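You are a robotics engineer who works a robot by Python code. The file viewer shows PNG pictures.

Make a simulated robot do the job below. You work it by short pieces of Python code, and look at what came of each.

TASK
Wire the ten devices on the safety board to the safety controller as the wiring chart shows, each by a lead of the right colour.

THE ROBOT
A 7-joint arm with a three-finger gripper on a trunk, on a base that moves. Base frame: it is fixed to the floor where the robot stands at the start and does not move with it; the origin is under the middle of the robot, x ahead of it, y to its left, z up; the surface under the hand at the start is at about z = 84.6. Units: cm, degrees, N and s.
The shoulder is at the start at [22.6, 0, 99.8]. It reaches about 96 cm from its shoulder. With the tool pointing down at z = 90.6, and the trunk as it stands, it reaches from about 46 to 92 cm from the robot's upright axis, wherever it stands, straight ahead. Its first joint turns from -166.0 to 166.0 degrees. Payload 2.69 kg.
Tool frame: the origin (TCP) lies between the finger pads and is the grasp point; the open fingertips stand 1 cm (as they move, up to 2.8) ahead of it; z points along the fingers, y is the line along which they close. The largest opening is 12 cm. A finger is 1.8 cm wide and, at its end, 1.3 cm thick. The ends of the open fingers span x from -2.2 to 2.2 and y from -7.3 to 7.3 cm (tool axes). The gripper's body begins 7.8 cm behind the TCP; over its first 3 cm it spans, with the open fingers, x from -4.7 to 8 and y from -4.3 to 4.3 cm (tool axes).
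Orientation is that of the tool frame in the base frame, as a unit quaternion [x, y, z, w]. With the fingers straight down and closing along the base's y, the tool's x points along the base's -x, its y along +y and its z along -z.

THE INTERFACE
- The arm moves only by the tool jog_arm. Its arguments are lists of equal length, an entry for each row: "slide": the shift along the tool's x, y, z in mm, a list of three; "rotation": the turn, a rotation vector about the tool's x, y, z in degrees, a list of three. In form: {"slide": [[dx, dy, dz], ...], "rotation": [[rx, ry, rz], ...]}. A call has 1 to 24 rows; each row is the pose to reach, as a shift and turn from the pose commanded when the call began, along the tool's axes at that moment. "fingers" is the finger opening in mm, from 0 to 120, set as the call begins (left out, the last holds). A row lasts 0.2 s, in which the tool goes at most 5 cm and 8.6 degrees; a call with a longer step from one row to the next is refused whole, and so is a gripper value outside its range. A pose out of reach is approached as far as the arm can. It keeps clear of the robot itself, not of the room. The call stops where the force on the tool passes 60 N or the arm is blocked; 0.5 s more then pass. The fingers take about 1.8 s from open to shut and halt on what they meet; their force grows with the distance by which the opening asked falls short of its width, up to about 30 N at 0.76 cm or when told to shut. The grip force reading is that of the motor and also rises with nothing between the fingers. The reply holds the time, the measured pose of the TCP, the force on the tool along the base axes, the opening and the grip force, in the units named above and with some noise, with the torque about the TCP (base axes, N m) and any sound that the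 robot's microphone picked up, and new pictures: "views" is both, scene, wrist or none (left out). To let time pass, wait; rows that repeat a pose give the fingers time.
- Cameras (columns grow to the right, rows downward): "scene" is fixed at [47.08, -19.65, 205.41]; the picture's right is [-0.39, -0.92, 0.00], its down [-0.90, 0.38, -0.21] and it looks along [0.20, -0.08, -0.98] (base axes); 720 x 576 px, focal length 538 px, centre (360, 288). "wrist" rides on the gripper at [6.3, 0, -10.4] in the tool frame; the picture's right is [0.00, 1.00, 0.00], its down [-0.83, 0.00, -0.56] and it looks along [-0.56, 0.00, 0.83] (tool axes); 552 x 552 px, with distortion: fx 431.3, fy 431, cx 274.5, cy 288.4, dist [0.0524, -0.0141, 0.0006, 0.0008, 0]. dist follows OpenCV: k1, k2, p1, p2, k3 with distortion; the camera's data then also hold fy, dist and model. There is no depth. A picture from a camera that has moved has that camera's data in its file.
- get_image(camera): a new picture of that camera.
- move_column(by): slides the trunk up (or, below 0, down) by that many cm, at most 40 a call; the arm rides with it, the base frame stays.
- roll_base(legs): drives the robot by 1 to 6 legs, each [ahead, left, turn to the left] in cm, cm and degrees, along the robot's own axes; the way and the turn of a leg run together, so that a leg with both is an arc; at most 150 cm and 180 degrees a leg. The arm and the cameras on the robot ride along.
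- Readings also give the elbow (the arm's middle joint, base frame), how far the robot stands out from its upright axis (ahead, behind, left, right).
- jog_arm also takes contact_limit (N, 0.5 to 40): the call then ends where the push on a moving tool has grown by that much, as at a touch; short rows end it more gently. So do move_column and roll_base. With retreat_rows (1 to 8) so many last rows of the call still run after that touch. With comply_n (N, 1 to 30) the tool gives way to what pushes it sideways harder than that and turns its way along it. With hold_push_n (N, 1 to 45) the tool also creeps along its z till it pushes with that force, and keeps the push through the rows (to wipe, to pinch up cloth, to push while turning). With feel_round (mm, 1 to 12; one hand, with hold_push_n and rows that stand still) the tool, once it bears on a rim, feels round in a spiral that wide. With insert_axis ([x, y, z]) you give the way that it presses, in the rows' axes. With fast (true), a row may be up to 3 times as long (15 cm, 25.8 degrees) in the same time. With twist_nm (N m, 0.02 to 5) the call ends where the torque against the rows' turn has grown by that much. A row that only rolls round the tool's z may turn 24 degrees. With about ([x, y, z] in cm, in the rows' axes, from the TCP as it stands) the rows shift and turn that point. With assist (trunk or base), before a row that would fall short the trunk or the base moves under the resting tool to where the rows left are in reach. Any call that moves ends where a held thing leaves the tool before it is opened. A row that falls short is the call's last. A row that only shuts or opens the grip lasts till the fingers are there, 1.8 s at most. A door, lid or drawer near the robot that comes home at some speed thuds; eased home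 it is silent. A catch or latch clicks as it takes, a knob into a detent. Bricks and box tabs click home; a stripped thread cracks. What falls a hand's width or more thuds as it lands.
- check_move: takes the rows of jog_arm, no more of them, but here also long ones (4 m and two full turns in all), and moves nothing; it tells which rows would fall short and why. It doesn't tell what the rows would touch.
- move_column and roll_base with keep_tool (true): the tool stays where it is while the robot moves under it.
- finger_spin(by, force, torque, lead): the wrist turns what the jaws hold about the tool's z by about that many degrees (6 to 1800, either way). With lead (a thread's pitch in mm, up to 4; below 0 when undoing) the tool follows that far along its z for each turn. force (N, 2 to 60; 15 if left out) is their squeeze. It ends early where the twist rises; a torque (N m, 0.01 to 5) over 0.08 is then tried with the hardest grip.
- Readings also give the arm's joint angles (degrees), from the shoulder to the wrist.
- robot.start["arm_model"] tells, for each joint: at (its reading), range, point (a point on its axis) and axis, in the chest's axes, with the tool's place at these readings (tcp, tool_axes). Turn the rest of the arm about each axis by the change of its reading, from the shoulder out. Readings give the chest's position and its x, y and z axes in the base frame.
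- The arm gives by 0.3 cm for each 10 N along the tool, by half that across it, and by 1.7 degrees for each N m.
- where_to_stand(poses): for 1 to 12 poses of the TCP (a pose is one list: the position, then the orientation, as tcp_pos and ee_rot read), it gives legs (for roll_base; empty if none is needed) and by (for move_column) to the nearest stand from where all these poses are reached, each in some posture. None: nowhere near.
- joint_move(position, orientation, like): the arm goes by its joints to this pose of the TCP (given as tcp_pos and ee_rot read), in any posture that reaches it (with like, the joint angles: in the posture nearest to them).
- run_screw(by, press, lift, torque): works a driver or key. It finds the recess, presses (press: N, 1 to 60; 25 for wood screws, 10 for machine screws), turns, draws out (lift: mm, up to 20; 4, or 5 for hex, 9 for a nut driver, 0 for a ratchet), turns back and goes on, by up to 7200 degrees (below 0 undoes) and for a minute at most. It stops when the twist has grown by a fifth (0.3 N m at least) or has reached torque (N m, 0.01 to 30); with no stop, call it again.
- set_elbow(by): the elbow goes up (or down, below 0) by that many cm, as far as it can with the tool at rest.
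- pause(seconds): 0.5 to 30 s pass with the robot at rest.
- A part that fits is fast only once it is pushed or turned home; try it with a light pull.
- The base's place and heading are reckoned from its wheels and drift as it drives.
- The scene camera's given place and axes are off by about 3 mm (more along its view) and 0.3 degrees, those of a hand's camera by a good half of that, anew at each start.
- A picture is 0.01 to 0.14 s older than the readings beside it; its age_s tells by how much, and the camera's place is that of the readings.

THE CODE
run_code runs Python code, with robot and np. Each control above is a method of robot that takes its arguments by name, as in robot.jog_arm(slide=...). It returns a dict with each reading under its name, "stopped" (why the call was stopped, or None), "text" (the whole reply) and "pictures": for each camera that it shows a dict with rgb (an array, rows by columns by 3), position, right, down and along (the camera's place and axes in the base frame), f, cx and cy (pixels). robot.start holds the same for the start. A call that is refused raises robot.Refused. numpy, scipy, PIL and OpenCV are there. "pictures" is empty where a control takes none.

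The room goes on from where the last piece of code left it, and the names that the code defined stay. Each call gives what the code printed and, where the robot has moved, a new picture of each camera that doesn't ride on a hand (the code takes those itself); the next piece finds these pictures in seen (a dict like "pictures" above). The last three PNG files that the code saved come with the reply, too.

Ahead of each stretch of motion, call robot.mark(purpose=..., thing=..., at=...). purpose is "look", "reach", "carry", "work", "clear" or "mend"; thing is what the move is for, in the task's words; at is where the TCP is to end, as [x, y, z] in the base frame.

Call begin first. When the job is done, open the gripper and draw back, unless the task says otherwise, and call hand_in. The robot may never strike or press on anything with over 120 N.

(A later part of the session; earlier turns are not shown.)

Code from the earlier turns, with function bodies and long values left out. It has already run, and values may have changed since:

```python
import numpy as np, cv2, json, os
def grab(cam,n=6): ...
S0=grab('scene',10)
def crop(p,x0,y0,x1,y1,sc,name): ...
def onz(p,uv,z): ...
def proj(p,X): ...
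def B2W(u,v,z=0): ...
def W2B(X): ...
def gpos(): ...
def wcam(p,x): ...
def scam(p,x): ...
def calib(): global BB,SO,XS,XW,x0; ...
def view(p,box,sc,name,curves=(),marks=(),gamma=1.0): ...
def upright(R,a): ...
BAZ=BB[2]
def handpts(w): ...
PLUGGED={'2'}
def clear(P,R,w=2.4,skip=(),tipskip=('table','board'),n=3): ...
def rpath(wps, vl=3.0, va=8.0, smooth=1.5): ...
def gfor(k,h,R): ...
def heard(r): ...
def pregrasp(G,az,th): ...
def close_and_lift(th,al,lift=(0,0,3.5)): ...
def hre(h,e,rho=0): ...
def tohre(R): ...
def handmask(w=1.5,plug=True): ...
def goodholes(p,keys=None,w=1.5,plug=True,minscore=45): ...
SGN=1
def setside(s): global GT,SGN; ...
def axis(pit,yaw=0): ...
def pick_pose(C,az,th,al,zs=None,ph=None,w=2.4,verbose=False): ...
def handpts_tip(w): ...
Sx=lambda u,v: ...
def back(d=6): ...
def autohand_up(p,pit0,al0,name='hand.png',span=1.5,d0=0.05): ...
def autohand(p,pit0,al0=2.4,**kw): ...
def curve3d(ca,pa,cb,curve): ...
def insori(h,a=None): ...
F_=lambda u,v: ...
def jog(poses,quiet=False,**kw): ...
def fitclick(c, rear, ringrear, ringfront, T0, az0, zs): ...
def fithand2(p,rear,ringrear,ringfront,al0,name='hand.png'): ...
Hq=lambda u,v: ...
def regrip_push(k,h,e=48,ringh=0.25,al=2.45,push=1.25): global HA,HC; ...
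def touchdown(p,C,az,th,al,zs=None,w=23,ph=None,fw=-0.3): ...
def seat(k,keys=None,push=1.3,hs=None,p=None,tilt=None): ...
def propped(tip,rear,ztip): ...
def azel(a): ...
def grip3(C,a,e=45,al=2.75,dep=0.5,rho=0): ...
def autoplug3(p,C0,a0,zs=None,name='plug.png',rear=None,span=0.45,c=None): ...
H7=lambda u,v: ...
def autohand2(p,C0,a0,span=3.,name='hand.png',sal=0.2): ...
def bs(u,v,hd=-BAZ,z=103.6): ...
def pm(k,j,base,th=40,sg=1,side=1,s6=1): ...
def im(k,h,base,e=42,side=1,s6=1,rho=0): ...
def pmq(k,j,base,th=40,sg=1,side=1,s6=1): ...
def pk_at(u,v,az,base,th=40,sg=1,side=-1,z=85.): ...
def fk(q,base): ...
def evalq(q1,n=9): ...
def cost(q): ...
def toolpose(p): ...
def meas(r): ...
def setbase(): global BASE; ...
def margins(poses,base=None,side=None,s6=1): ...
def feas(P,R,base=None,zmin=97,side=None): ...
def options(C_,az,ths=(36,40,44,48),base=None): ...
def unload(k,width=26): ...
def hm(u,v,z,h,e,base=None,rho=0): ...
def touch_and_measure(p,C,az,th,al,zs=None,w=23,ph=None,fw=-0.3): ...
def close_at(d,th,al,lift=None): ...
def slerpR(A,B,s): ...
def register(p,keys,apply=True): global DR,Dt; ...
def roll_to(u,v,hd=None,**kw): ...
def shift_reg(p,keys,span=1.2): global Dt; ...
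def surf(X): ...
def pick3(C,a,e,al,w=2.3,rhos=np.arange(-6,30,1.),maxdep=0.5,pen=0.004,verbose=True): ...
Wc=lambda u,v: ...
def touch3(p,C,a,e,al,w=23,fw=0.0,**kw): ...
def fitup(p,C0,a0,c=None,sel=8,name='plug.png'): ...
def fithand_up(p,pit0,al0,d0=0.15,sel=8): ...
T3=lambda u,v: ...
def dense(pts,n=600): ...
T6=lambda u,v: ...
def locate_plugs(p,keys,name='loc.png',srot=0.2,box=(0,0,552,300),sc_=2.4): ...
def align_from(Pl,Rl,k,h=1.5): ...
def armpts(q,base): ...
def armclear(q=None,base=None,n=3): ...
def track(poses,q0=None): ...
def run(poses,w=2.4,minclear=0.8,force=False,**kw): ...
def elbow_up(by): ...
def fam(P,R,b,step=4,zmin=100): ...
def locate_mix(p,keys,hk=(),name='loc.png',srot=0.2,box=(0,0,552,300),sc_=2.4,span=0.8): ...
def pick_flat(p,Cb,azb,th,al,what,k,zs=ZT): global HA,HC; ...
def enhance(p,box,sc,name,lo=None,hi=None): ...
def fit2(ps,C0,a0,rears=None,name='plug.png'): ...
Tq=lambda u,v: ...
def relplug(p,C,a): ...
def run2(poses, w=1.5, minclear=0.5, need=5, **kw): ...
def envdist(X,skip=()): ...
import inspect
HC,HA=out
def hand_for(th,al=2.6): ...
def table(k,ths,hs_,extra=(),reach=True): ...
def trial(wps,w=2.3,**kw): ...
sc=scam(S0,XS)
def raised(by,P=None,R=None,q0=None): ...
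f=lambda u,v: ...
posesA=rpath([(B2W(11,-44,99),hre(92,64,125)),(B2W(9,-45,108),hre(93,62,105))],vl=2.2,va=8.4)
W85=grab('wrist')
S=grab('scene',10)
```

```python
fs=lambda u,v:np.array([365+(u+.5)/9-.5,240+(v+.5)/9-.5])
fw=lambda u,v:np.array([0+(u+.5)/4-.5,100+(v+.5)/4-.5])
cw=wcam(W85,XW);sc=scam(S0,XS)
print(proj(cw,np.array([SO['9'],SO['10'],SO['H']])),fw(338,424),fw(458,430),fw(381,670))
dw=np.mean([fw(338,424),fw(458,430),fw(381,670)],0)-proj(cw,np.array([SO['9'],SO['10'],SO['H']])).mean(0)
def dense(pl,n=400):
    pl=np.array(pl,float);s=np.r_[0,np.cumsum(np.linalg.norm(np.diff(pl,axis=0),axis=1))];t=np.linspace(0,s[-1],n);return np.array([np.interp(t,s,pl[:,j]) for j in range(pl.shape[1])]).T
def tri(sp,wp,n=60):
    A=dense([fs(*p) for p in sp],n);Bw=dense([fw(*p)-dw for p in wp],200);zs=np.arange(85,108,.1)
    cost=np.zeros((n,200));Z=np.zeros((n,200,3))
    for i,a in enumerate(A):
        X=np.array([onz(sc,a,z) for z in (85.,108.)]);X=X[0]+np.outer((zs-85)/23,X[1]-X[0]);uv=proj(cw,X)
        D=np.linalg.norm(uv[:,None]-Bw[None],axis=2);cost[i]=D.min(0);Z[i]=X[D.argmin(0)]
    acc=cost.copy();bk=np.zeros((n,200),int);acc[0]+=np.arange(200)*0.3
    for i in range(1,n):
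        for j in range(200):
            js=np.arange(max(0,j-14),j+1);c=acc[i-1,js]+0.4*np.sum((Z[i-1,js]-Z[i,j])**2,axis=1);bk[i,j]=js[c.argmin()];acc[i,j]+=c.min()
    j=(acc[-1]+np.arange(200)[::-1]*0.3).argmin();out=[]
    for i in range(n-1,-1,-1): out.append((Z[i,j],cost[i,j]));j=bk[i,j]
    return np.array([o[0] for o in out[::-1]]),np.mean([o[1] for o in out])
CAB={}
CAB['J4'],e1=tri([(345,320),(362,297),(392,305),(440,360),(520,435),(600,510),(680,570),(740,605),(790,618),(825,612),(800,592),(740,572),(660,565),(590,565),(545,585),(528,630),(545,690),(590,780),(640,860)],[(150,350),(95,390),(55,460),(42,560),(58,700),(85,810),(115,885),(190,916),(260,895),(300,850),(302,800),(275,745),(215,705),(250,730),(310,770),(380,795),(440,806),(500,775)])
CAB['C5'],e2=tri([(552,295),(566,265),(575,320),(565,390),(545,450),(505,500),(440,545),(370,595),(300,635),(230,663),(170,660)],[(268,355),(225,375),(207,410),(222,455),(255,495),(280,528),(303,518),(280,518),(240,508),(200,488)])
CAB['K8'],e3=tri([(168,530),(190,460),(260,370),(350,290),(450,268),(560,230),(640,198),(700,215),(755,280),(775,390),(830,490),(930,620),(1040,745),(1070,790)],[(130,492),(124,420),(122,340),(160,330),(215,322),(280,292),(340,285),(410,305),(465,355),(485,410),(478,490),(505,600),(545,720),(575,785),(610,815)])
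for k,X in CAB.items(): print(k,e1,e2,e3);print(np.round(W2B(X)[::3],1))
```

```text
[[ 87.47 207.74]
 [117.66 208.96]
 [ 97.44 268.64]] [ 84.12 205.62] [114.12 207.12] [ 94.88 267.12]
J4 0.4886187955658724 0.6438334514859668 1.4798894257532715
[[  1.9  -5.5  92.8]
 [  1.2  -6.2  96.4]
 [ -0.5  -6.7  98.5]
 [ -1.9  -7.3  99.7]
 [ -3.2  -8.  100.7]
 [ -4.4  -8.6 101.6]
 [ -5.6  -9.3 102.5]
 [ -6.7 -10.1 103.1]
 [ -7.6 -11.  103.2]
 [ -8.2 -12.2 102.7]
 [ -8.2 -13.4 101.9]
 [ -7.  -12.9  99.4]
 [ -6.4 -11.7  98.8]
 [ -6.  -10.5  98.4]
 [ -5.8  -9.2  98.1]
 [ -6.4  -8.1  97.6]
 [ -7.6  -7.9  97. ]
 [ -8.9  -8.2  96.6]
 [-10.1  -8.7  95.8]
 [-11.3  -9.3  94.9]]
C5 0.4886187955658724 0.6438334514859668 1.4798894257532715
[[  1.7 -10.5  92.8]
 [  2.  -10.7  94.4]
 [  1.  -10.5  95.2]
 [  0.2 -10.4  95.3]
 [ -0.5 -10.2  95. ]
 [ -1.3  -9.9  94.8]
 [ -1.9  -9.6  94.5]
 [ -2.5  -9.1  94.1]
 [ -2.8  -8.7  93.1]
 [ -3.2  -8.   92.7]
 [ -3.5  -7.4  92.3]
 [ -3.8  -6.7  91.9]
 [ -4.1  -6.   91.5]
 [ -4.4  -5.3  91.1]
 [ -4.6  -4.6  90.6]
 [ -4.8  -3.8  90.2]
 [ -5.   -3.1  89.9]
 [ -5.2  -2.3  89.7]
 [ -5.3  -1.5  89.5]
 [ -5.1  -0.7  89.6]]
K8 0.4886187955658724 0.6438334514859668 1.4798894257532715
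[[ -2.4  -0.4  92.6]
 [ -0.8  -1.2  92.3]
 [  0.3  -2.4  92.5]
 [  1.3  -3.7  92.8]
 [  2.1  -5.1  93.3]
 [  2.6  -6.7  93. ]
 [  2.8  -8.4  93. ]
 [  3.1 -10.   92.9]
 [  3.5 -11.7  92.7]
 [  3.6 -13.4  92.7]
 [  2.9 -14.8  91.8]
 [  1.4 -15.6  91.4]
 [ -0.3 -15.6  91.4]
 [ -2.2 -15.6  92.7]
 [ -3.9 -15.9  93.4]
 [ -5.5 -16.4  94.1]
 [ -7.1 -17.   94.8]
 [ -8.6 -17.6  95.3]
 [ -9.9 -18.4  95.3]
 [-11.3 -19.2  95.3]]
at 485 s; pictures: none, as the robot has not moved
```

```python
from scipy.spatial import cKDTree
def cabclear(P,R,w=1.5):
    pts=handpts(w);out=[]
    for k,X in CAB.items():
        T=cKDTree(dense(X,200));out.append((k,)+min((round(float(T.query(P+p@R.T)[0].min())-.27,1),nm) for nm,p in pts.items()))
    return out
def table(k,ths,hs_,extra=(),w=2.0,al=2.65):
    add=[e for e in extra if e not in PLUGGED]
    for e in add: PLUGGED.add(e)
    try:
        for th in ths:
            C,A=hand_for(th,al)
            for h in hs_:
                Ri=insori(h,A);P=SO[k]-Ri@C;c=clear(P,Ri,w,n=3)
                print(k,th,h,c,cabclear(P,Ri),'m',feas(P,Ri))
    finally:
        for e in add: PLUGGED.discard(e)
table('H',(46,56),(-20,0,10,20,40,60),('10',))
table('9',(46,56),(-40,-25,-10,5),('10','H'))
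table('10',(42,),(85,97,110),(),al=2.5)
```

```text
H 46 -20 [(-0.96, 'tips', 'Htop'), (0.5, 'tips', 'H'), (0.96, 'links', 'Htop')] [('J4', 7.5, 'tips'), ('C5', 6.4, 'tips'), ('K8', 9.0, 'tips')] m 6
H 46 0 [(-0.35, 'tips', 'Htop'), (0.5, 'tips', 'H'), (0.96, 'links', 'Htop')] [('J4', 6.8, 'links'), ('C5', 6.1, 'tips'), ('K8', 8.7, 'tips')] m 8
H 46 10 [(-0.05, 'tips', 'Htop'), (0.5, 'tips', 'H'), (1.14, 'links', 'Htop')] [('J4', 6.3, 'links'), ('C5', 5.8, 'tips'), ('K8', 8.4, 'tips')] m 11
H 46 20 [(-0.31, 'tips', 'Htop'), (0.5, 'tips', 'H'), (1.68, 'links', 'Htop')] [('J4', 5.8, 'links'), ('C5', 5.5, 'tips'), ('K8', 8.1, 'tips')] m 12
H 46 40 [(-0.59, 'tips', 'Htop'), (0.5, 'tips', 'H'), (1.86, 'links', 'Htop')] [('J4', 4.0, 'links'), ('C5', 5.1, 'tips'), ('K8', 7.6, 'tips')] m 17
H 46 60 [(-0.24, 'tips', 'Htop'), (0.5, 'tips', 'H'), (1.92, 'links', 'plugJ')] [('J4', 1.3, 'links'), ('C5', 5.0, 'tips'), ('K8', 6.8, 'palm')] m 13
H 56 -20 [(-0.75, 'tips', 'Htop'), (0.92, 'tips', 'H'), (1.87, 'links', 'Htop')] [('J4', 7.4, 'links'), ('C5', 6.3, 'tips'), ('K8', 8.9, 'tips')] m 8
H 56 0 [(-0.18, 'tips', 'Htop'), (0.92, 'tips', 'H'), (1.87, 'links', 'Htop')] [('J4', 6.5, 'links'), ('C5', 5.9, 'tips'), ('K8', 8.5, 'tips')] m 10
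H 56 10 [(0.03, 'tips', 'Htop'), (0.92, 'tips', 'H'), (1.94, 'links', 'Htop')] [('J4', 6.1, 'links'), ('C5', 5.6, 'tips'), ('K8', 8.3, 'tips')] m 12
H 56 20 [(-0.11, 'tips', 'Htop'), (0.92, 'tips', 'H'), (2.27, 'links', 'Htop')] [('J4', 5.6, 'links'), ('C5', 5.3, 'tips'), ('K8', 8.0, 'tips')] m 15
H 56 40 [(-0.48, 'tips', 'Htop'), (0.92, 'tips', 'H'), (2.6, 'links', 'Htop')] [('J4', 4.1, 'links'), ('C5', 5.0, 'tips'), ('K8', 7.5, 'tips')] m 22
H 56 60 [(-0.24, 'tips', 'Htop'), (0.93, 'tips', 'H'), (2.66, 'links', 'Htop')] [('J4', 1.8, 'links'), ('C5', 4.9, 'tips'), ('K8', 7.3, 'tips')] m 20
9 46 -40 [(0.49, 'tips', 'ctl'), (0.77, 'links', 'plug8'), (0.99, 'tips', 'plug8')] [('J4', 1.7, 'links'), ('C5', -0.2, 'tips'), ('K8', 1.4, 'links')] m 4
9 46 -25 [(0.49, 'tips', 'ctl'), (1.67, 'tips', 'plug8'), (1.83, 'links', 'plug8')] [('J4', 0.5, 'links'), ('C5', -0.2, 'tips'), ('K8', 2.1, 'tips')] m 6
9 46 -10 [(0.49, 'tips', 'ctl'), (2.08, 'tips', 'plug8'), (2.11, 'tips', 'plug10')] [('J4', -0.2, 'links'), ('C5', -0.2, 'tips'), ('K8', 2.4, 'tips')] m 9
9 46 5 [(0.49, 'tips', 'ctl'), (2.14, 'tips', 'plug10'), (2.18, 'tips', 'plug8')] [('J4', -0.1, 'links'), ('C5', -0.2, 'tips'), ('K8', 2.7, 'tips')] m 12
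9 56 -40 [(0.91, 'tips', 'ctl'), (0.96, 'links', 'plug8'), (1.14, 'tips', 'plug8')] [('J4', 1.2, 'links'), ('C5', -0.1, 'tips'), ('K8', 1.6, 'links')] m 6
9 56 -25 [(0.92, 'tips', 'ctl'), (1.67, 'tips', 'plug8'), (1.92, 'links', 'plug8')] [('J4', 0.4, 'links'), ('C5', -0.2, 'tips'), ('K8', 2.1, 'tips')] m 9
9 56 -10 [(0.91, 'tips', 'ctl'), (2.08, 'tips', 'plug8'), (2.09, 'tips', 'plug10')] [('J4', -0.1, 'links'), ('C5', -0.2, 'tips'), ('K8', 2.4, 'tips')] m 10
9 56 5 [(0.91, 'tips', 'ctl'), (2.14, 'tips', 'plug10'), (2.18, 'tips', 'plug8')] [('J4', -0.1, 'links'), ('C5', -0.1, 'tips'), ('K8', 2.7, 'tips')] m 15
10 42 85 [(0.2, 'tips', 'ctl'), (1.55, 'tips', 'plug5'), (3.29, 'links', 'plug5')] [('J4', 3.3, 'palm'), ('C5', 1.6, 'tips'), ('K8', -0.2, 'links')] m 16
10 42 97 [(0.19, 'tips', 'ctl'), (1.53, 'tips', 'plug5'), (2.63, 'links', 'plug5')] [('J4', 4.5, 'palm'), ('C5', 1.5, 'tips'), ('K8', -0.2, 'links')] m 23
10 42 110 [(0.19, 'tips', 'ctl'), (1.29, 'tips', 'plug5'), (1.86, 'links', 'plug5')] [('J4', 4.4, 'tips'), ('C5', 1.1, 'tips'), ('K8', -0.2, 'links')] m 32
at 485 s; pictures: none, as the robot has not moved
```

```python
Ri=insori(100)
posesA=trial([(B2W(2,-44,109),hre(96,60,75)),(B2W(-5,-39,107),hre(98,55,42))],w=1.5)
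print([armclear(q,n=1)[0][0] for q in track(posesA)])
r=run(posesA,w=1.5)
W86=grab('wrist');view(W86,(0,0,552,552),1.6,'/tmp/w.png')
crop(grab('scene',3),440,100,660,320,5,'/tmp/s.png')
```

```text
10 (22.68, 'tips', 'chart', 0) (10.0, 'table2', 7, 9) [17, 18, 18, 19, 20, 21, 22, 23, 24, 25]
0 [  8.3 -44.9 108.1] [ 93.  62. 102.] [ 72. 101. -54.  94. -52. 103.  62.] [(22.68, 'tips', 'chart')]
3 [  3.3 -44.1 108.8] [95. 60. 81.] [ 73.  97. -48. 102. -50. 105.  47.] [(24.27, 'tips', 'chart')]
6 [ -1.7 -41.4 107.9] [96. 57. 57.] [ 73.  90. -42. 112. -49. 104.  32.] [(25.41, 'links', 'table')]
9 [ -5. -39. 107.] [98. 55. 42.] [ 70.  86. -39. 118. -49. 103.  23.] [(23.78, 'tips', 'plugK')]
9 [ -5. -39. 107.] [98. 55. 42.] [ 70.  86. -39. 118. -49. 103.  23.] [(23.78, 'tips', 'plugK')]
[15.3, 15.0, 14.8, 14.6, 14.3, 13.7, 12.6, 11.3, 10.5, 10.0]
10 rows; clear (22.68, 'tips', 'chart', 0) arm (10.0, 'table2', 7, 9) margins [17, 18, 18, 19, 20, 21, 22, 23, 24, 25] q end [ 70.  86. -39. 118. -49. 103.  23.]
every row is in reach
t 487.3 tcp [54.46, -71.97, 108.67] F [-0.1, -0.4, -0.2] T [0.04, 0.0, 0.0] grip 1.53 30.0 q [73.9, 88.9, -42.3, 118.0, -46.4, 99.9, 19.2] elb [35.26, -104.63, 103.22]
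   err [-0.12  0.25 -0.16] [0.08 0.27 0.08]
arm clear now [(11.8, 'table2', 6)]
at 488 s; pictures: scene, w.png, s.png
```

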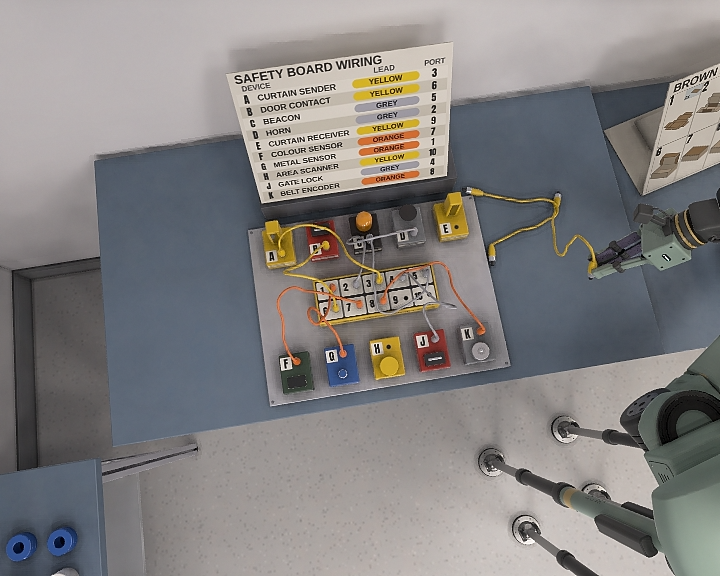

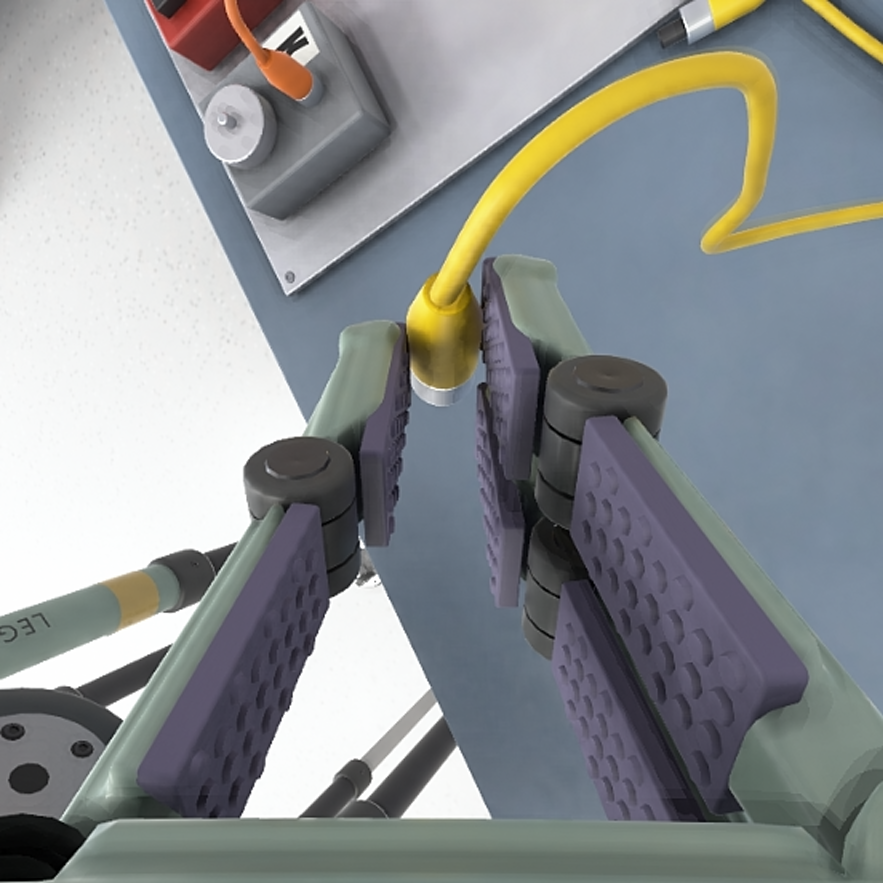

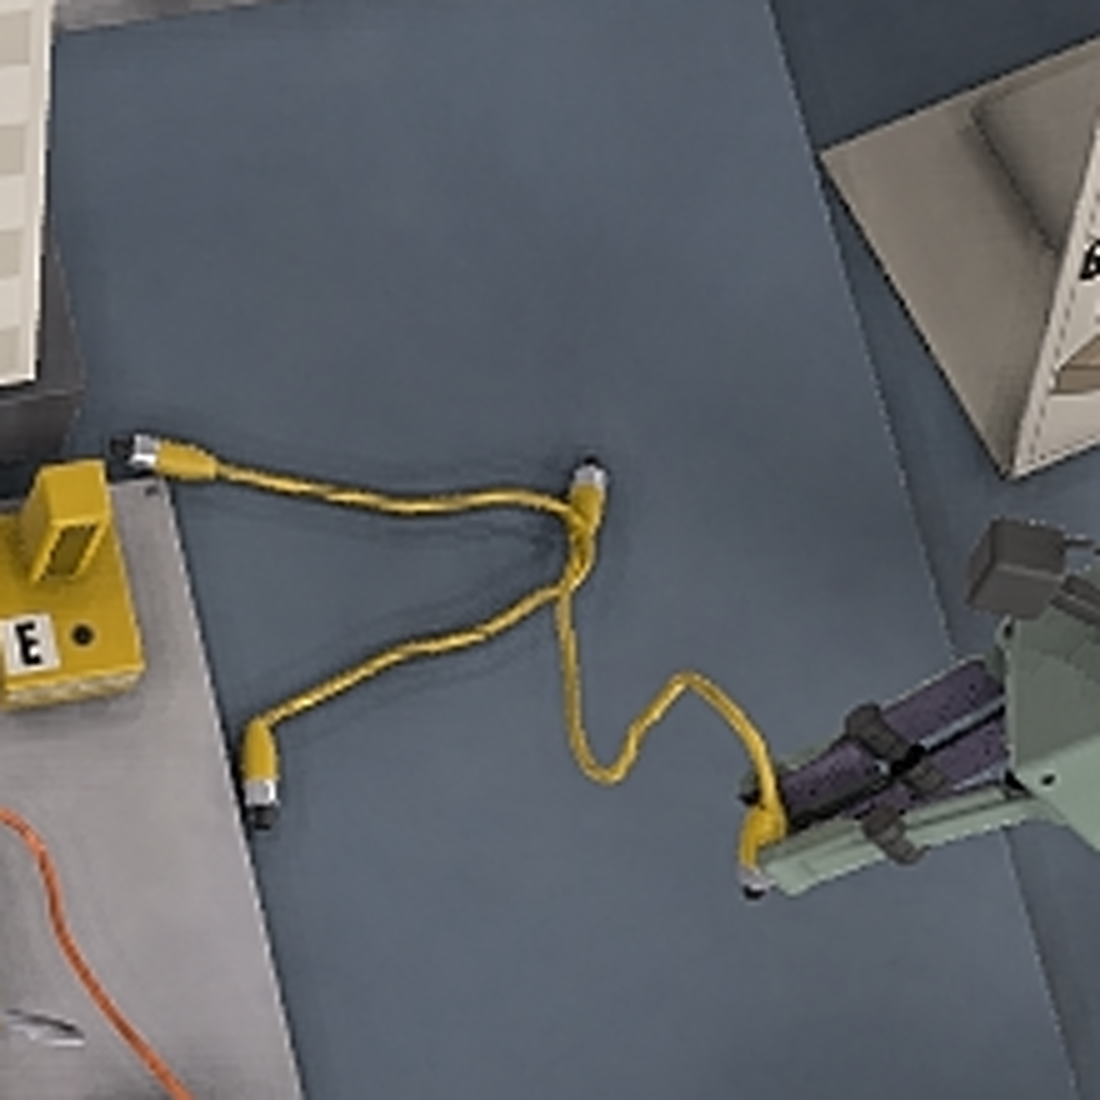

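```python
posesA=rpath([(B2W(3,-39,115),hre(98,53,36)),(B2W(11,-39,121),hre(98,50,30))],vl=2.2,va=8.4)
print([armclear(q,n=1)[0] for q in track(posesA)])
robot.mark(purpose='mend',thing='free the yellow lead from the other yellow lead',at=[float(v) for v in np.round(posesA[-1][0],1)])
r=run(posesA,w=1.5)
W87=grab('wrist');view(W87,(0,0,552,552),1.6,'/tmp/w.png')
crop(grab('scene',3),440,100,660,320,5,'/tmp/s.png')
```

```text
[(12.2, 'table2', 6), (12.8, 'table2', 6), (13.5, 'table2', 1), (13.8, 'table2', 1), (14.1, 'table2', 1), (14.5, 'table2', 0), (14.9, 'table2', 0), (15.3, 'table', 0), (15.6, 'table', 0), (16.0, 'table', 0), (16.2, 'table', 0), (16.4, 'table', 0)]
12 rows; clear (21.62, 'tips', 'chart', 11) arm (12.2, 'table2', 6, 0) margins [24, 23, 22, 21, 20, 19, 17, 15, 14, 12, 12, 11] q end [ 56. 108. -48.  68. -48. 110. -12.]
every row is in reach
t 490.7 tcp [70.13, -76.07, 122.56] F [0.3, 0.7, -1.2] T [-0.02, 0.02, -0.02] grip 1.53 30.0 q [55.8, 108.8, -47.9, 67.0, -47.9, 110.2, -12.2] elb [43.98, -96.66, 114.69]
   err [-0.15  0.11 -0.01] [ 0.07  0.19 -0.08]
arm clear now [(16.3, 'table', 0)]
at 494 s; pictures: scene, w.png, s.png
```

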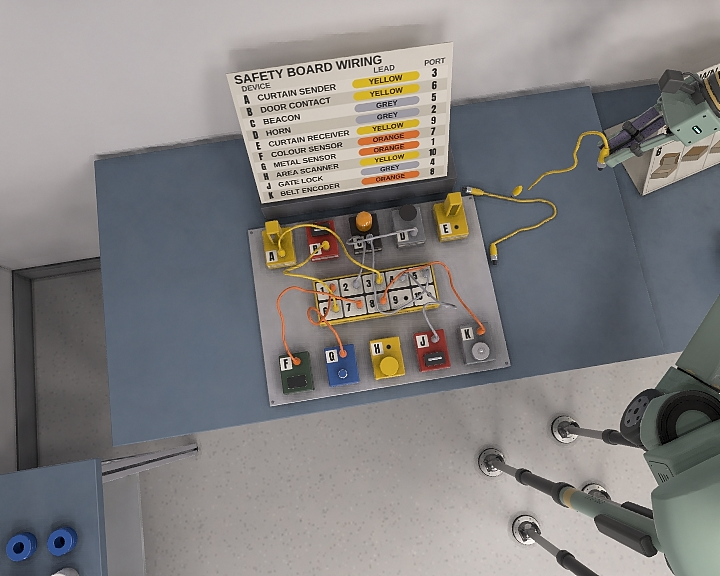

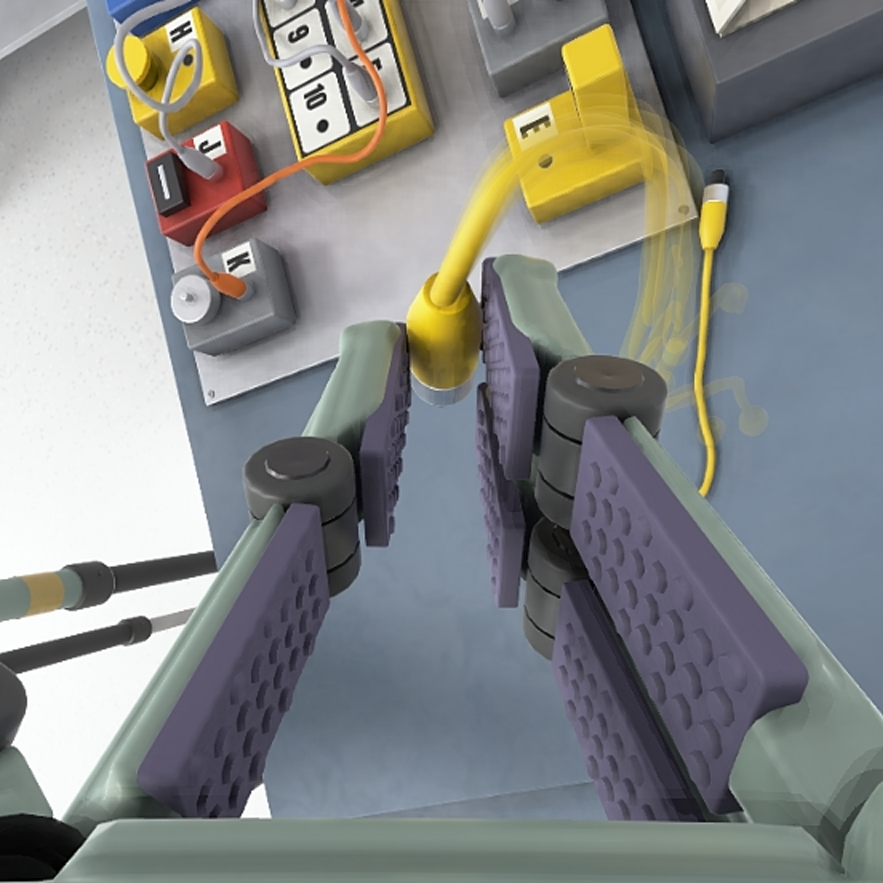

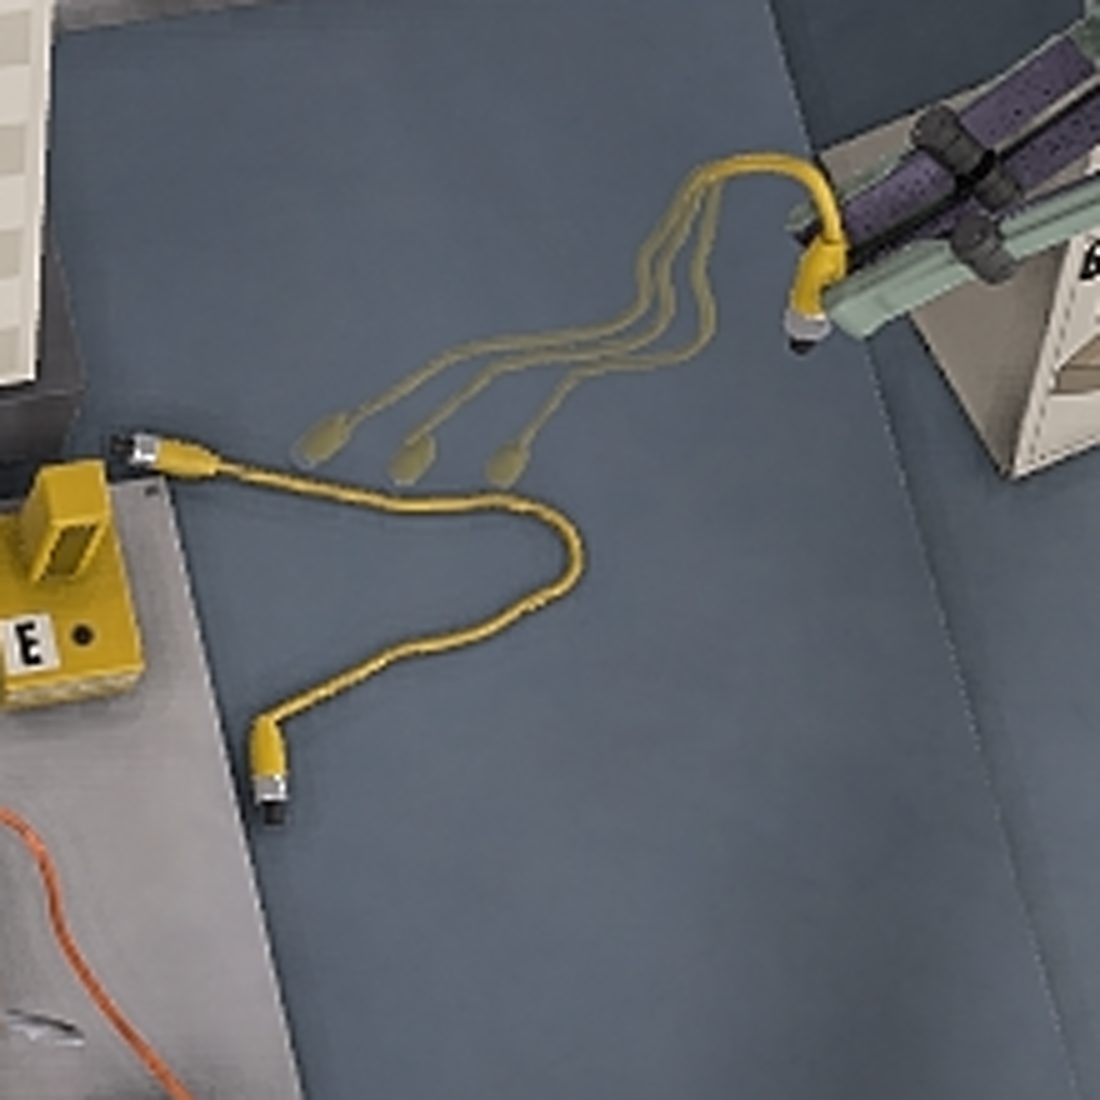

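```python
for u,v,a in ((8,-39,-68),(2,-39,-80),(-4,-39,-93),(-10,-38,-105),(-2,-39,-60),(-2,-39,-120)):
    print('--',u,v,a);options(B2W(u,v,84.76),a+BAZ,ths=(44,))
print(SGN)
for sg in (1,-1):
    setside(sg);print('SGN',sg)
    table('H',(44,54),(80,90,105,120),('10',),w=1.9)
setside(1)
```

```text
-- 8 -39 -68
1 44 roll 15.0 depth 0.14 [(2.75, 'links', 'table'), (3.43, 'cam', 'board')] m 8 [  34.  115. -104.  123.  -97.  106.   -8.]
-1 44 roll 15.0 depth 0.14 [(2.75, 'links', 'table'), (3.65, 'palm', 'E')] m 5 [  24.  119. -115.  103.  -77.  106.  143.]
-- 2 -39 -80
1 44 roll 15.0 depth 0.14 [(2.75, 'links', 'table'), (3.43, 'cam', 'board')] m 5 [  29.  119. -106.  123.  -84.  106.    7.]
-1 44 roll 15.0 depth 0.14 [(2.75, 'links', 'table'), (4.21, 'box', 'board')] m 4 [  24.  119. -115.  105.  -67.  107.  156.]
-- -4 -39 -93
1 44 roll 15.0 depth 0.14 [(2.75, 'links', 'table'), (3.26, 'palm', 'plugK')] m 5 [  26.  118. -106.  123.  -72.  108.   22.]
-1 44 roll 15.0 depth 0.14 [(2.75, 'links', 'table'), (4.21, 'box', 'board')] m 2 [  26.  120. -114.  109.  -56.  106.  170.]
-- -10 -38 -105
1 44 roll 15.0 depth 0.14 [(1.22, 'palm', 'plugK'), (1.86, 'cam', 'K')] m 6 [  24.  118. -105.  124.  -61.  108.   36.]
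-1 44 roll 15.0 depth 0.14 [(2.75, 'links', 'table'), (4.21, 'box', 'board')] m 2 [  31.  109. -103.  113.  -53.  111. -169.]
-- -2 -39 -60
1 44 roll 15.0 depth 0.14 [(1.07, 'cam', 'K'), (1.62, 'cam', 'plugK')] m 5 [  33.  117. -100.  141.  -92.  107.    4.]
-1 44 roll 15.0 depth 0.14 [(2.75, 'links', 'table'), (4.21, 'box', 'board')] m 5 [  27.  118. -106.  124.  -75.  108.  156.]
-- -2 -39 -120
1 44 roll 15.0 depth 0.14 [(2.75, 'links', 'table'), (2.88, 'cam', 'E')] m 4 [  27.  116. -111.  106.  -62.  110.   29.]
-1 44 roll 15.0 depth 0.14 [(2.75, 'links', 'table'), (3.18, 'wrist', 'Etop')] m -1 None
1
SGN 1
H 44 80 [(0.12, 'tips', 'Htop'), (0.42, 'tips', 'H'), (1.73, 'box', 'plugJ')] [('J4', -0.2, 'links'), ('C5', 4.8, 'tips'), ('K8', 4.5, 'palm')] m 14
H 44 90 [(0.17, 'tips', 'Htop'), (0.42, 'tips', 'H'), (1.64, 'box', 'plugJ')] [('J4', -0.2, 'links'), ('C5', 4.6, 'tips'), ('K8', 3.6, 'box')] m 17
H 44 105 [(0.42, 'tips', 'H'), (0.47, 'tips', 'Htop'), (1.95, 'box', 'plugJ')] [('J4', -0.1, 'palm'), ('C5', 3.0, 'palm'), ('K8', 3.5, 'box')] m 25
H 44 120 [(0.44, 'tips', 'H'), (0.95, 'tips', 'Htop'), (2.38, 'box', 'plug10')] [('J4', -0.2, 'palm'), ('C5', 1.9, 'box'), ('K8', 3.8, 'box')] m 34
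H 54 80 [(0.12, 'tips', 'Htop'), (0.83, 'tips', 'H'), (3.13, 'tips', 'J')] [('J4', 0.0, 'links'), ('C5', 4.9, 'tips'), ('K8', 6.6, 'box')] m 20
H 54 90 [(0.17, 'tips', 'Htop'), (0.83, 'tips', 'H'), (3.21, 'box', 'plugJ')] [('J4', -0.1, 'links'), ('C5', 4.6, 'tips'), ('K8', 5.9, 'box')] m 23
H 54 105 [(0.47, 'tips', 'Htop'), (0.83, 'tips', 'H'), (3.31, 'box', 'plugJ')] [('J4', -0.2, 'palm'), ('C5', 3.8, 'links'), ('K8', 5.9, 'box')] m 29
H 54 120 [(0.88, 'tips', 'H'), (0.95, 'tips', 'Htop'), (3.85, 'tips', 'ctl')] [('J4', -0.2, 'box'), ('C5', 3.1, 'box'), ('K8', 5.1, 'links')] m 37
SGN -1
H 44 80 [(0.12, 'tips', 'Htop'), (0.42, 'tips', 'H'), (2.19, 'cam', 'plugK')] [('J4', -0.2, 'links'), ('C5', 4.8, 'tips'), ('K8', 2.0, 'cam')] m 14
H 44 90 [(0.18, 'tips', 'Htop'), (0.42, 'tips', 'H'), (1.78, 'cam', 'plugK')] [('J4', -0.2, 'links'), ('C5', 4.6, 'tips'), ('K8', 0.6, 'cam')] m 17
H 44 105 [(0.41, 'tips', 'Htop'), (0.42, 'tips', 'H'), (1.93, 'links', 'plugJ')] [('J4', -0.1, 'palm'), ('C5', 3.0, 'palm'), ('K8', -0.2, 'cam')] m 4
H 44 120 [(0.42, 'tips', 'H'), (0.75, 'tips', 'Htop'), (1.05, 'cam', 'plug10')] [('J4', -0.2, 'palm'), ('C5', 2.3, 'cam'), ('K8', -0.0, 'cam')] m 23
H 54 80 [(0.12, 'tips', 'Htop'), (0.83, 'tips', 'H'), (3.29, 'links', 'Htop')] [('J4', 0.8, 'palm'), ('C5', 4.9, 'tips'), ('K8', 2.7, 'cam')] m 20
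H 54 90 [(0.18, 'tips', 'Htop'), (0.83, 'tips', 'H'), (3.42, 'tips', 'J')] [('J4', -0.1, 'palm'), ('C5', 4.6, 'tips'), ('K8', 1.6, 'cam')] m 20
H 54 105 [(0.36, 'tips', 'Htop'), (0.83, 'tips', 'H'), (3.03, 'tips', 'J')] [('J4', -0.2, 'cam'), ('C5', 4.3, 'tips'), ('K8', 1.3, 'cam')] m -1
H 54 120 [(0.61, 'tips', 'Htop'), (0.83, 'tips', 'H'), (2.4, 'cam', 'plug10')] [('J4', -0.2, 'cam'), ('C5', 2.4, 'cam'), ('K8', 2.4, 'cam')] m 17
at 494 s; pictures: none, as the robot has not moved
```

```python
S=grab('scene',1);crop(S,440,100,660,320,4,'/tmp/s.png')
print(np.round(W2B(onz(sc,(522,192),90)),1),np.round(W2B(gpos()),1))
out=autohand2(grab('wrist',1),HC,HA)
Ri=insori(100)
Gend=gfor('10',5.0,Ri)+B2W(0.3,-2,0)-B2W(0,0,0)
wB=[(B2W(3,-41,119),hre(99,48,22)),(B2W(-0.5,-38,112),hre(100,46,12)),(B2W(-1.5,-24,103),Ri),(Gend,Ri)]
poses=trial(wB,w=1.5)
print([armclear(q,n=1)[0][0] for q in track(poses)]);print([cabclear(P,R) for P,R in poses[-4:]])
```

```text
[ 17.3 -36.1  90. ] [ 11. -39. 121.]
in hand: pitch 42.3 yaw -0.4 along 2.53 depth 0.16 y 0.05 score 6.21 [-1.08  0.03  4.28]
16 (3.33, 'tips', 'plug5', 15) (6.2, 'table2', 7, 14) [12, 13, 15, 18, 22, 25, 29, 32, 30, 28, 26, 25, 25, 25, 26, 26]
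0 [  9.8 -39.3 120.7] [98. 50. 29.] [ 58. 107. -47.  71. -47. 109. -12.] [(22.58, 'tips', 'chart')]
3 [  2.  -40.  116.8] [99. 47. 19.] [ 68.  98. -43.  93. -42. 103. -14.] [(27.23, 'tips', 'chart')]
6 [ -0.7 -34.5 109.8] [100.  45.   9.] [ 67.  89. -45. 110. -48.  93. -18.] [(24.02, 'tips', 'plugK')]
9 [ -1.3 -26.4 104.5] [100.  43.   2.] [ 61.  84. -52. 117. -56.  83. -20.] [(15.59, 'tips', 'plugK')]
12 [ -1.8 -18.2  99.6] [100.  42.   0.] [ 54.  82. -60. 120. -66.  74. -17.] [(9.19, 'tips', 'plug5')]
15 [ -2.1 -12.6  96.3] [100.  42.   0.] [ 47.  82. -66. 120. -73.  68. -14.] [(3.33, 'tips', 'plug5')]
15 [ -2.1 -12.6  96.3] [100.  42.   0.] [ 47.  82. -66. 120. -73.  68. -14.] [(3.33, 'tips', 'plug5')]
[16.1, 15.9, 15.4, 14.6, 13.8, 12.6, 11.4, 10.3, 9.3, 8.3, 7.4, 7.1, 6.8, 6.5, 6.2, 6.3]
[[('J4', 6.1, 'tips'), ('C5', 8.0, 'tips'), ('K8', 5.3, 'tips')], [('J4', 4.2, 'tips'), ('C5', 4.9, 'tips'), ('K8', 2.8, 'tips')], [('J4', 3.5, 'tips'), ('C5', 2.8, 'tips'), ('K8', 1.9, 'tips')], [('J4', 3.3, 'tips'), ('C5', 1.8, 'tips'), ('K8', 1.8, 'tips')]]
at 498 s; pictures: s.png, hand.png
```

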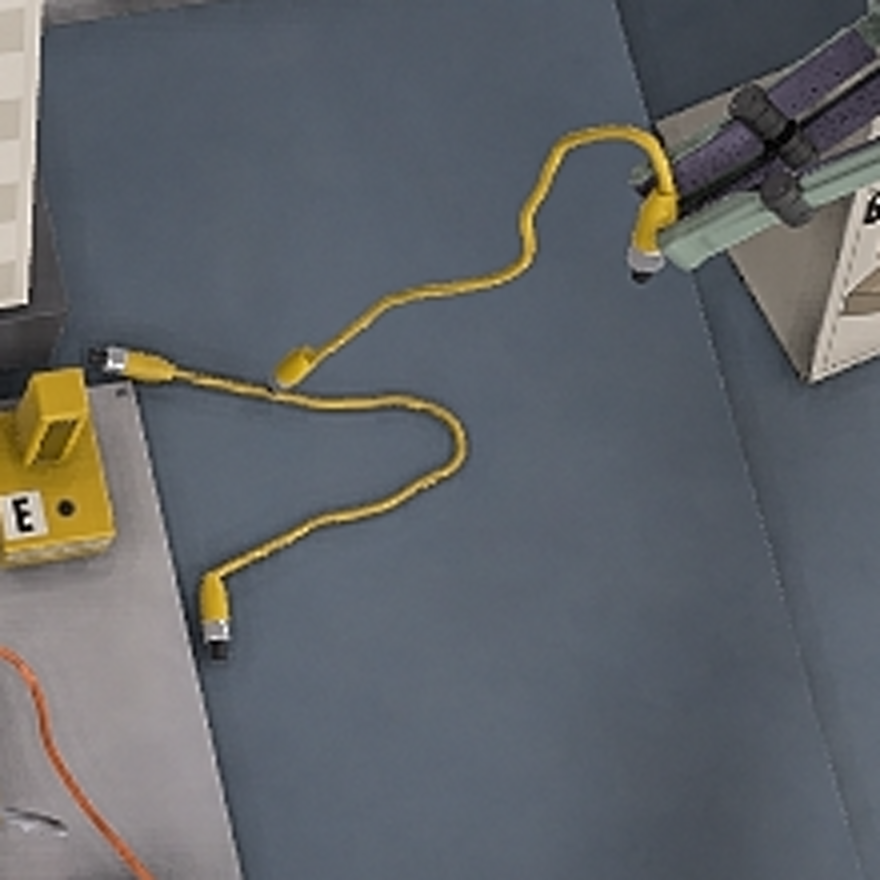

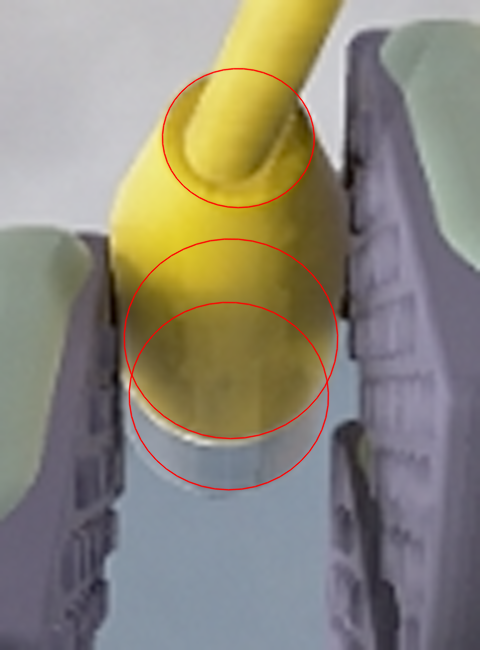

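```python
wB=[(B2W(0,-43.5,121),hre(99,48,20)),(B2W(-2,-41,113),hre(100,46,12)),(B2W(-1.5,-24,103),Ri),(Gend,Ri)]
poses=rpath(wB,vl=2.6,va=8.4)
robot.mark(purpose='carry',thing='yellow lead, first plug to port 10',at=[float(v) for v in np.round(poses[-1][0],1)])
r=run(poses,w=1.5)
W88=grab('wrist');c=wcam(W88,XW)
view(W88,(0,0,552,552),2,'/tmp/w.png',marks=[(proj(c,np.array([SO[k] for k in SO if (SO[k]-c['position'])@c['along']>3])),(255,0,0))])
crop(grab('scene',1),400,150,620,370,4,'/tmp/s.png')
```

```text
22 rows; clear (3.33, 'tips', 'plug5', 21) arm (8.0, 'table2', 7, 20) margins [11, 12, 12, 13, 14, 17, 20, 22, 24, 27, 29, 31, 29, 28, 27, 26, 26, 25, 25, 25, 26, 26] q end [ 49.  85. -68. 120. -71.  65. -15.]
every row is in reach
t 504.8 tcp [64.07, -47.59, 97.31] F [-0.3, -0.1, -0.3] T [-0.01, 0.0, 0.0] grip 1.53 30.3 q [49.8, 87.7, -68.9, 119.6, -68.7, 63.0, -16.1] elb [48.59, -95.99, 100.48]
   err [-0.12  0.22 -0.12] [ 0.07 -0.16 -0.14]
arm clear now [(9.4, 'table2', 7)]
at 505 s; pictures: scene, w.png, s.png
```

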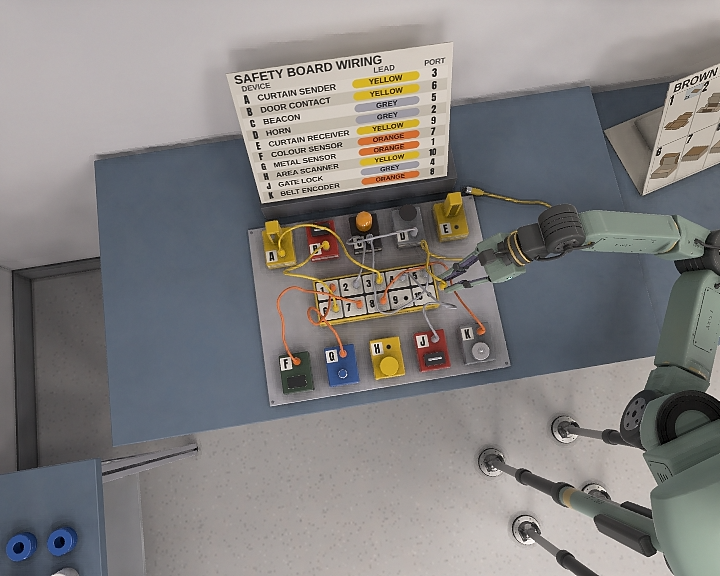

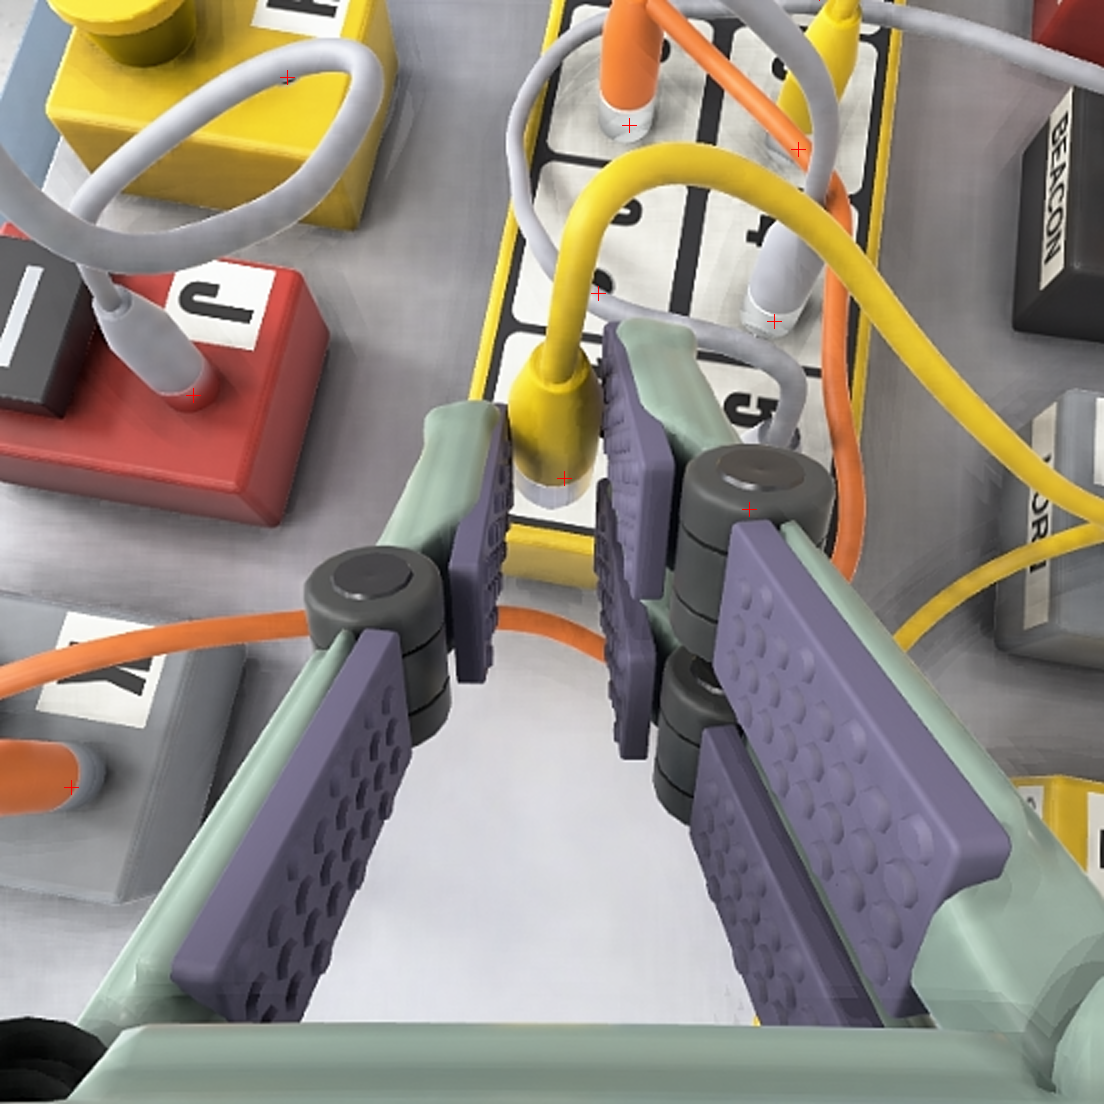

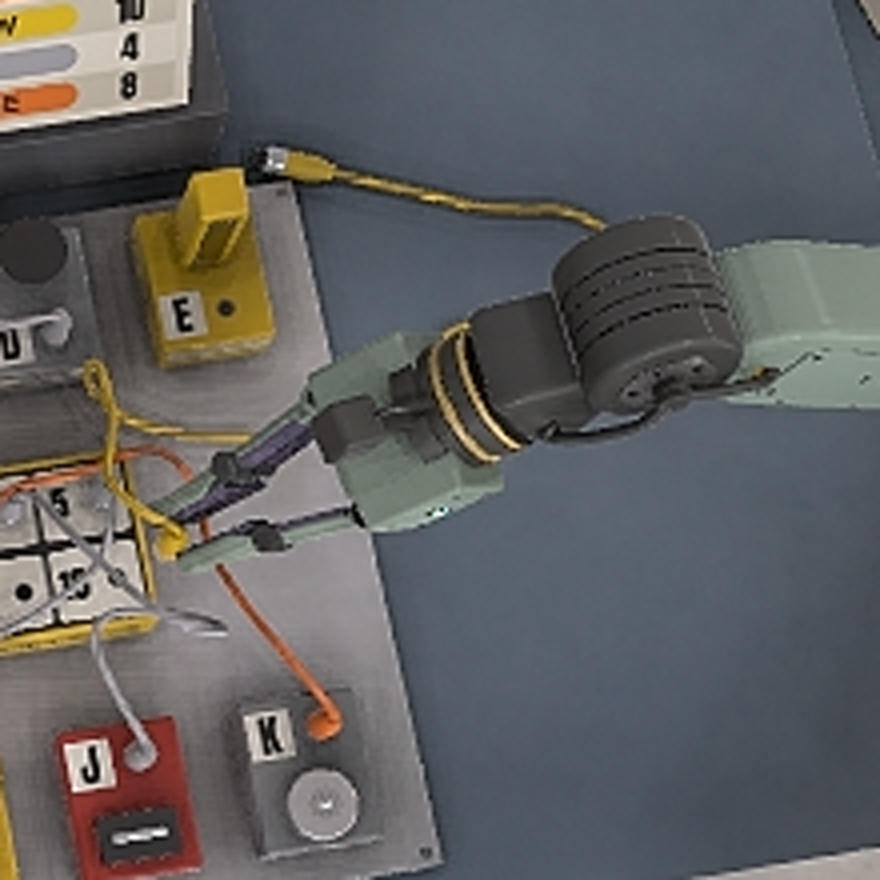

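```python
out=autohand2(W88,HC,HA)
Pl,Rl=locate_mix(W88,['8','4','J','K'],[],box=(0,0,552,450),sc_=2.2)
print(W2B(Pl+Rl@out[0])-W2B(SO['10']),Rl@out[1],armclear(n=2))
```

```text
in hand: pitch 41.6 yaw -0.8 along 2.56 depth 0.17 y 0.03 score 7.21 [-1.12 -0.    4.27]
shift [ 0.1  -0.26  0.04 -0.03  0.05 -0.17] score 5.56
[ 0.18 -1.99  5.01] [-0.01 -0.   -1.  ] [(9.4, 'table2', 7), (10.5, 'table', 6)]
at 505 s; pictures: hand.png, loc.png
```

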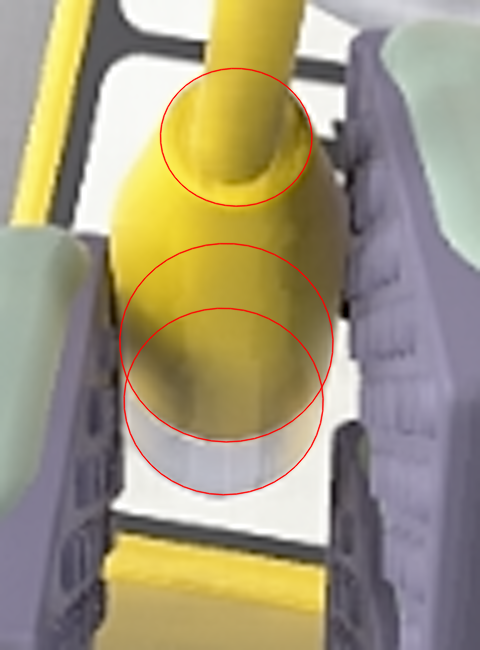

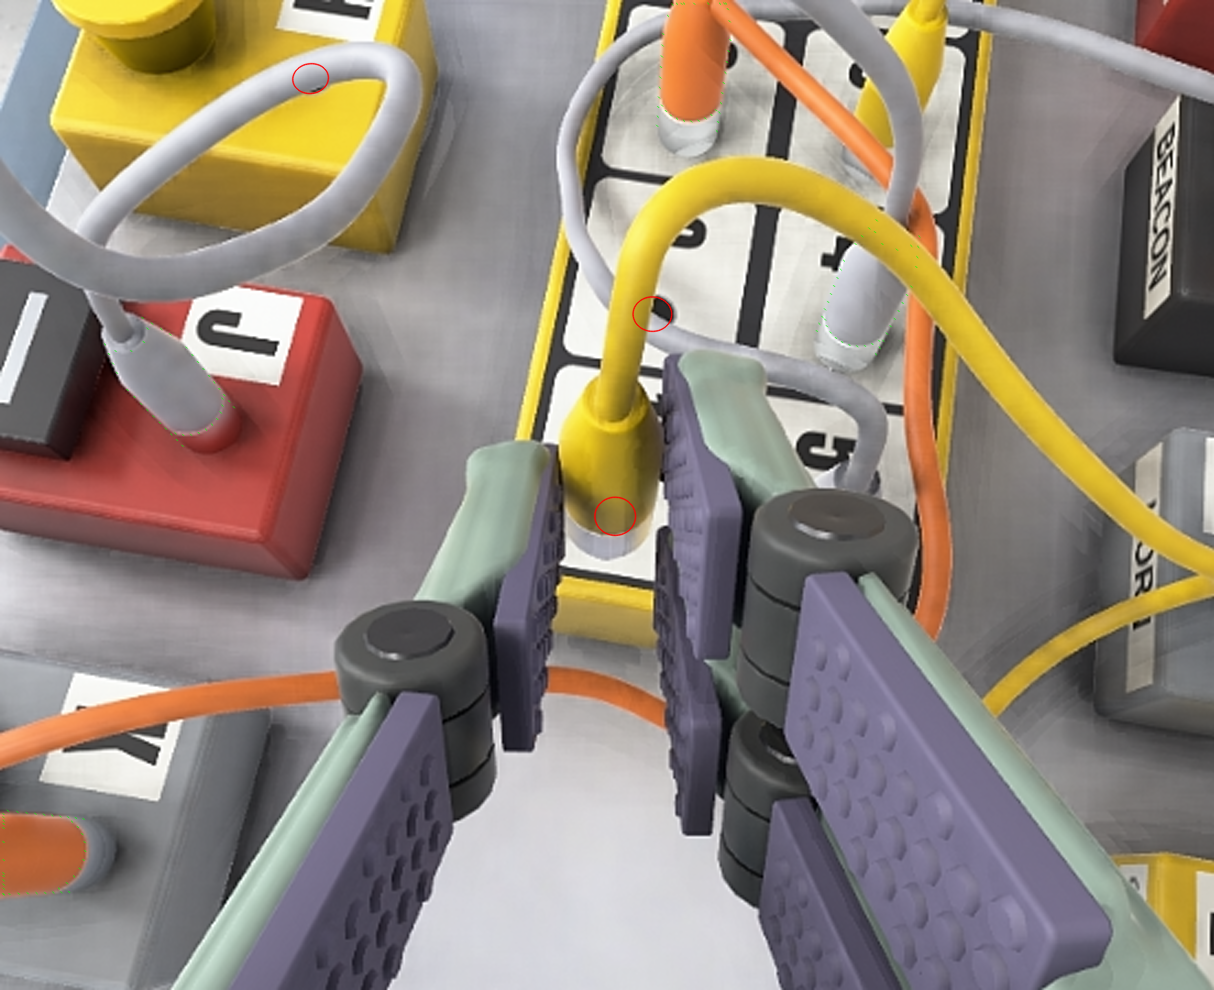

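```python
HC,HA=out
Ri=upright(Rl,HA);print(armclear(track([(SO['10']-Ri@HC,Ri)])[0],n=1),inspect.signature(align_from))
r=align_from(Pl,Rl,'10')
W89=grab('wrist')
Pl,Rl=locate_mix(W89,['4','J'],['9'],box=(0,0,552,450),sc_=2.2)
print(W2B(Pl+Rl@HC)-W2B(SO['10']),Rl@HA,armclear(n=1))
```

```text
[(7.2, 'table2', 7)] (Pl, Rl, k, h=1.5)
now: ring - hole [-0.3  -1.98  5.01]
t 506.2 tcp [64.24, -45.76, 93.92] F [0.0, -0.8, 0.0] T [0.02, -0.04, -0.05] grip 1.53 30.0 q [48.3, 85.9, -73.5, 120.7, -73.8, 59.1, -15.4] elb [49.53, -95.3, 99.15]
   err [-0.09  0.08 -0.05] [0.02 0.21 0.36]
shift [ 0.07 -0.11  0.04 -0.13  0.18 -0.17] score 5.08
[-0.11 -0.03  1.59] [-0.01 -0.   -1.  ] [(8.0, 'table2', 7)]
at 507 s; pictures: scene, loc.png
```

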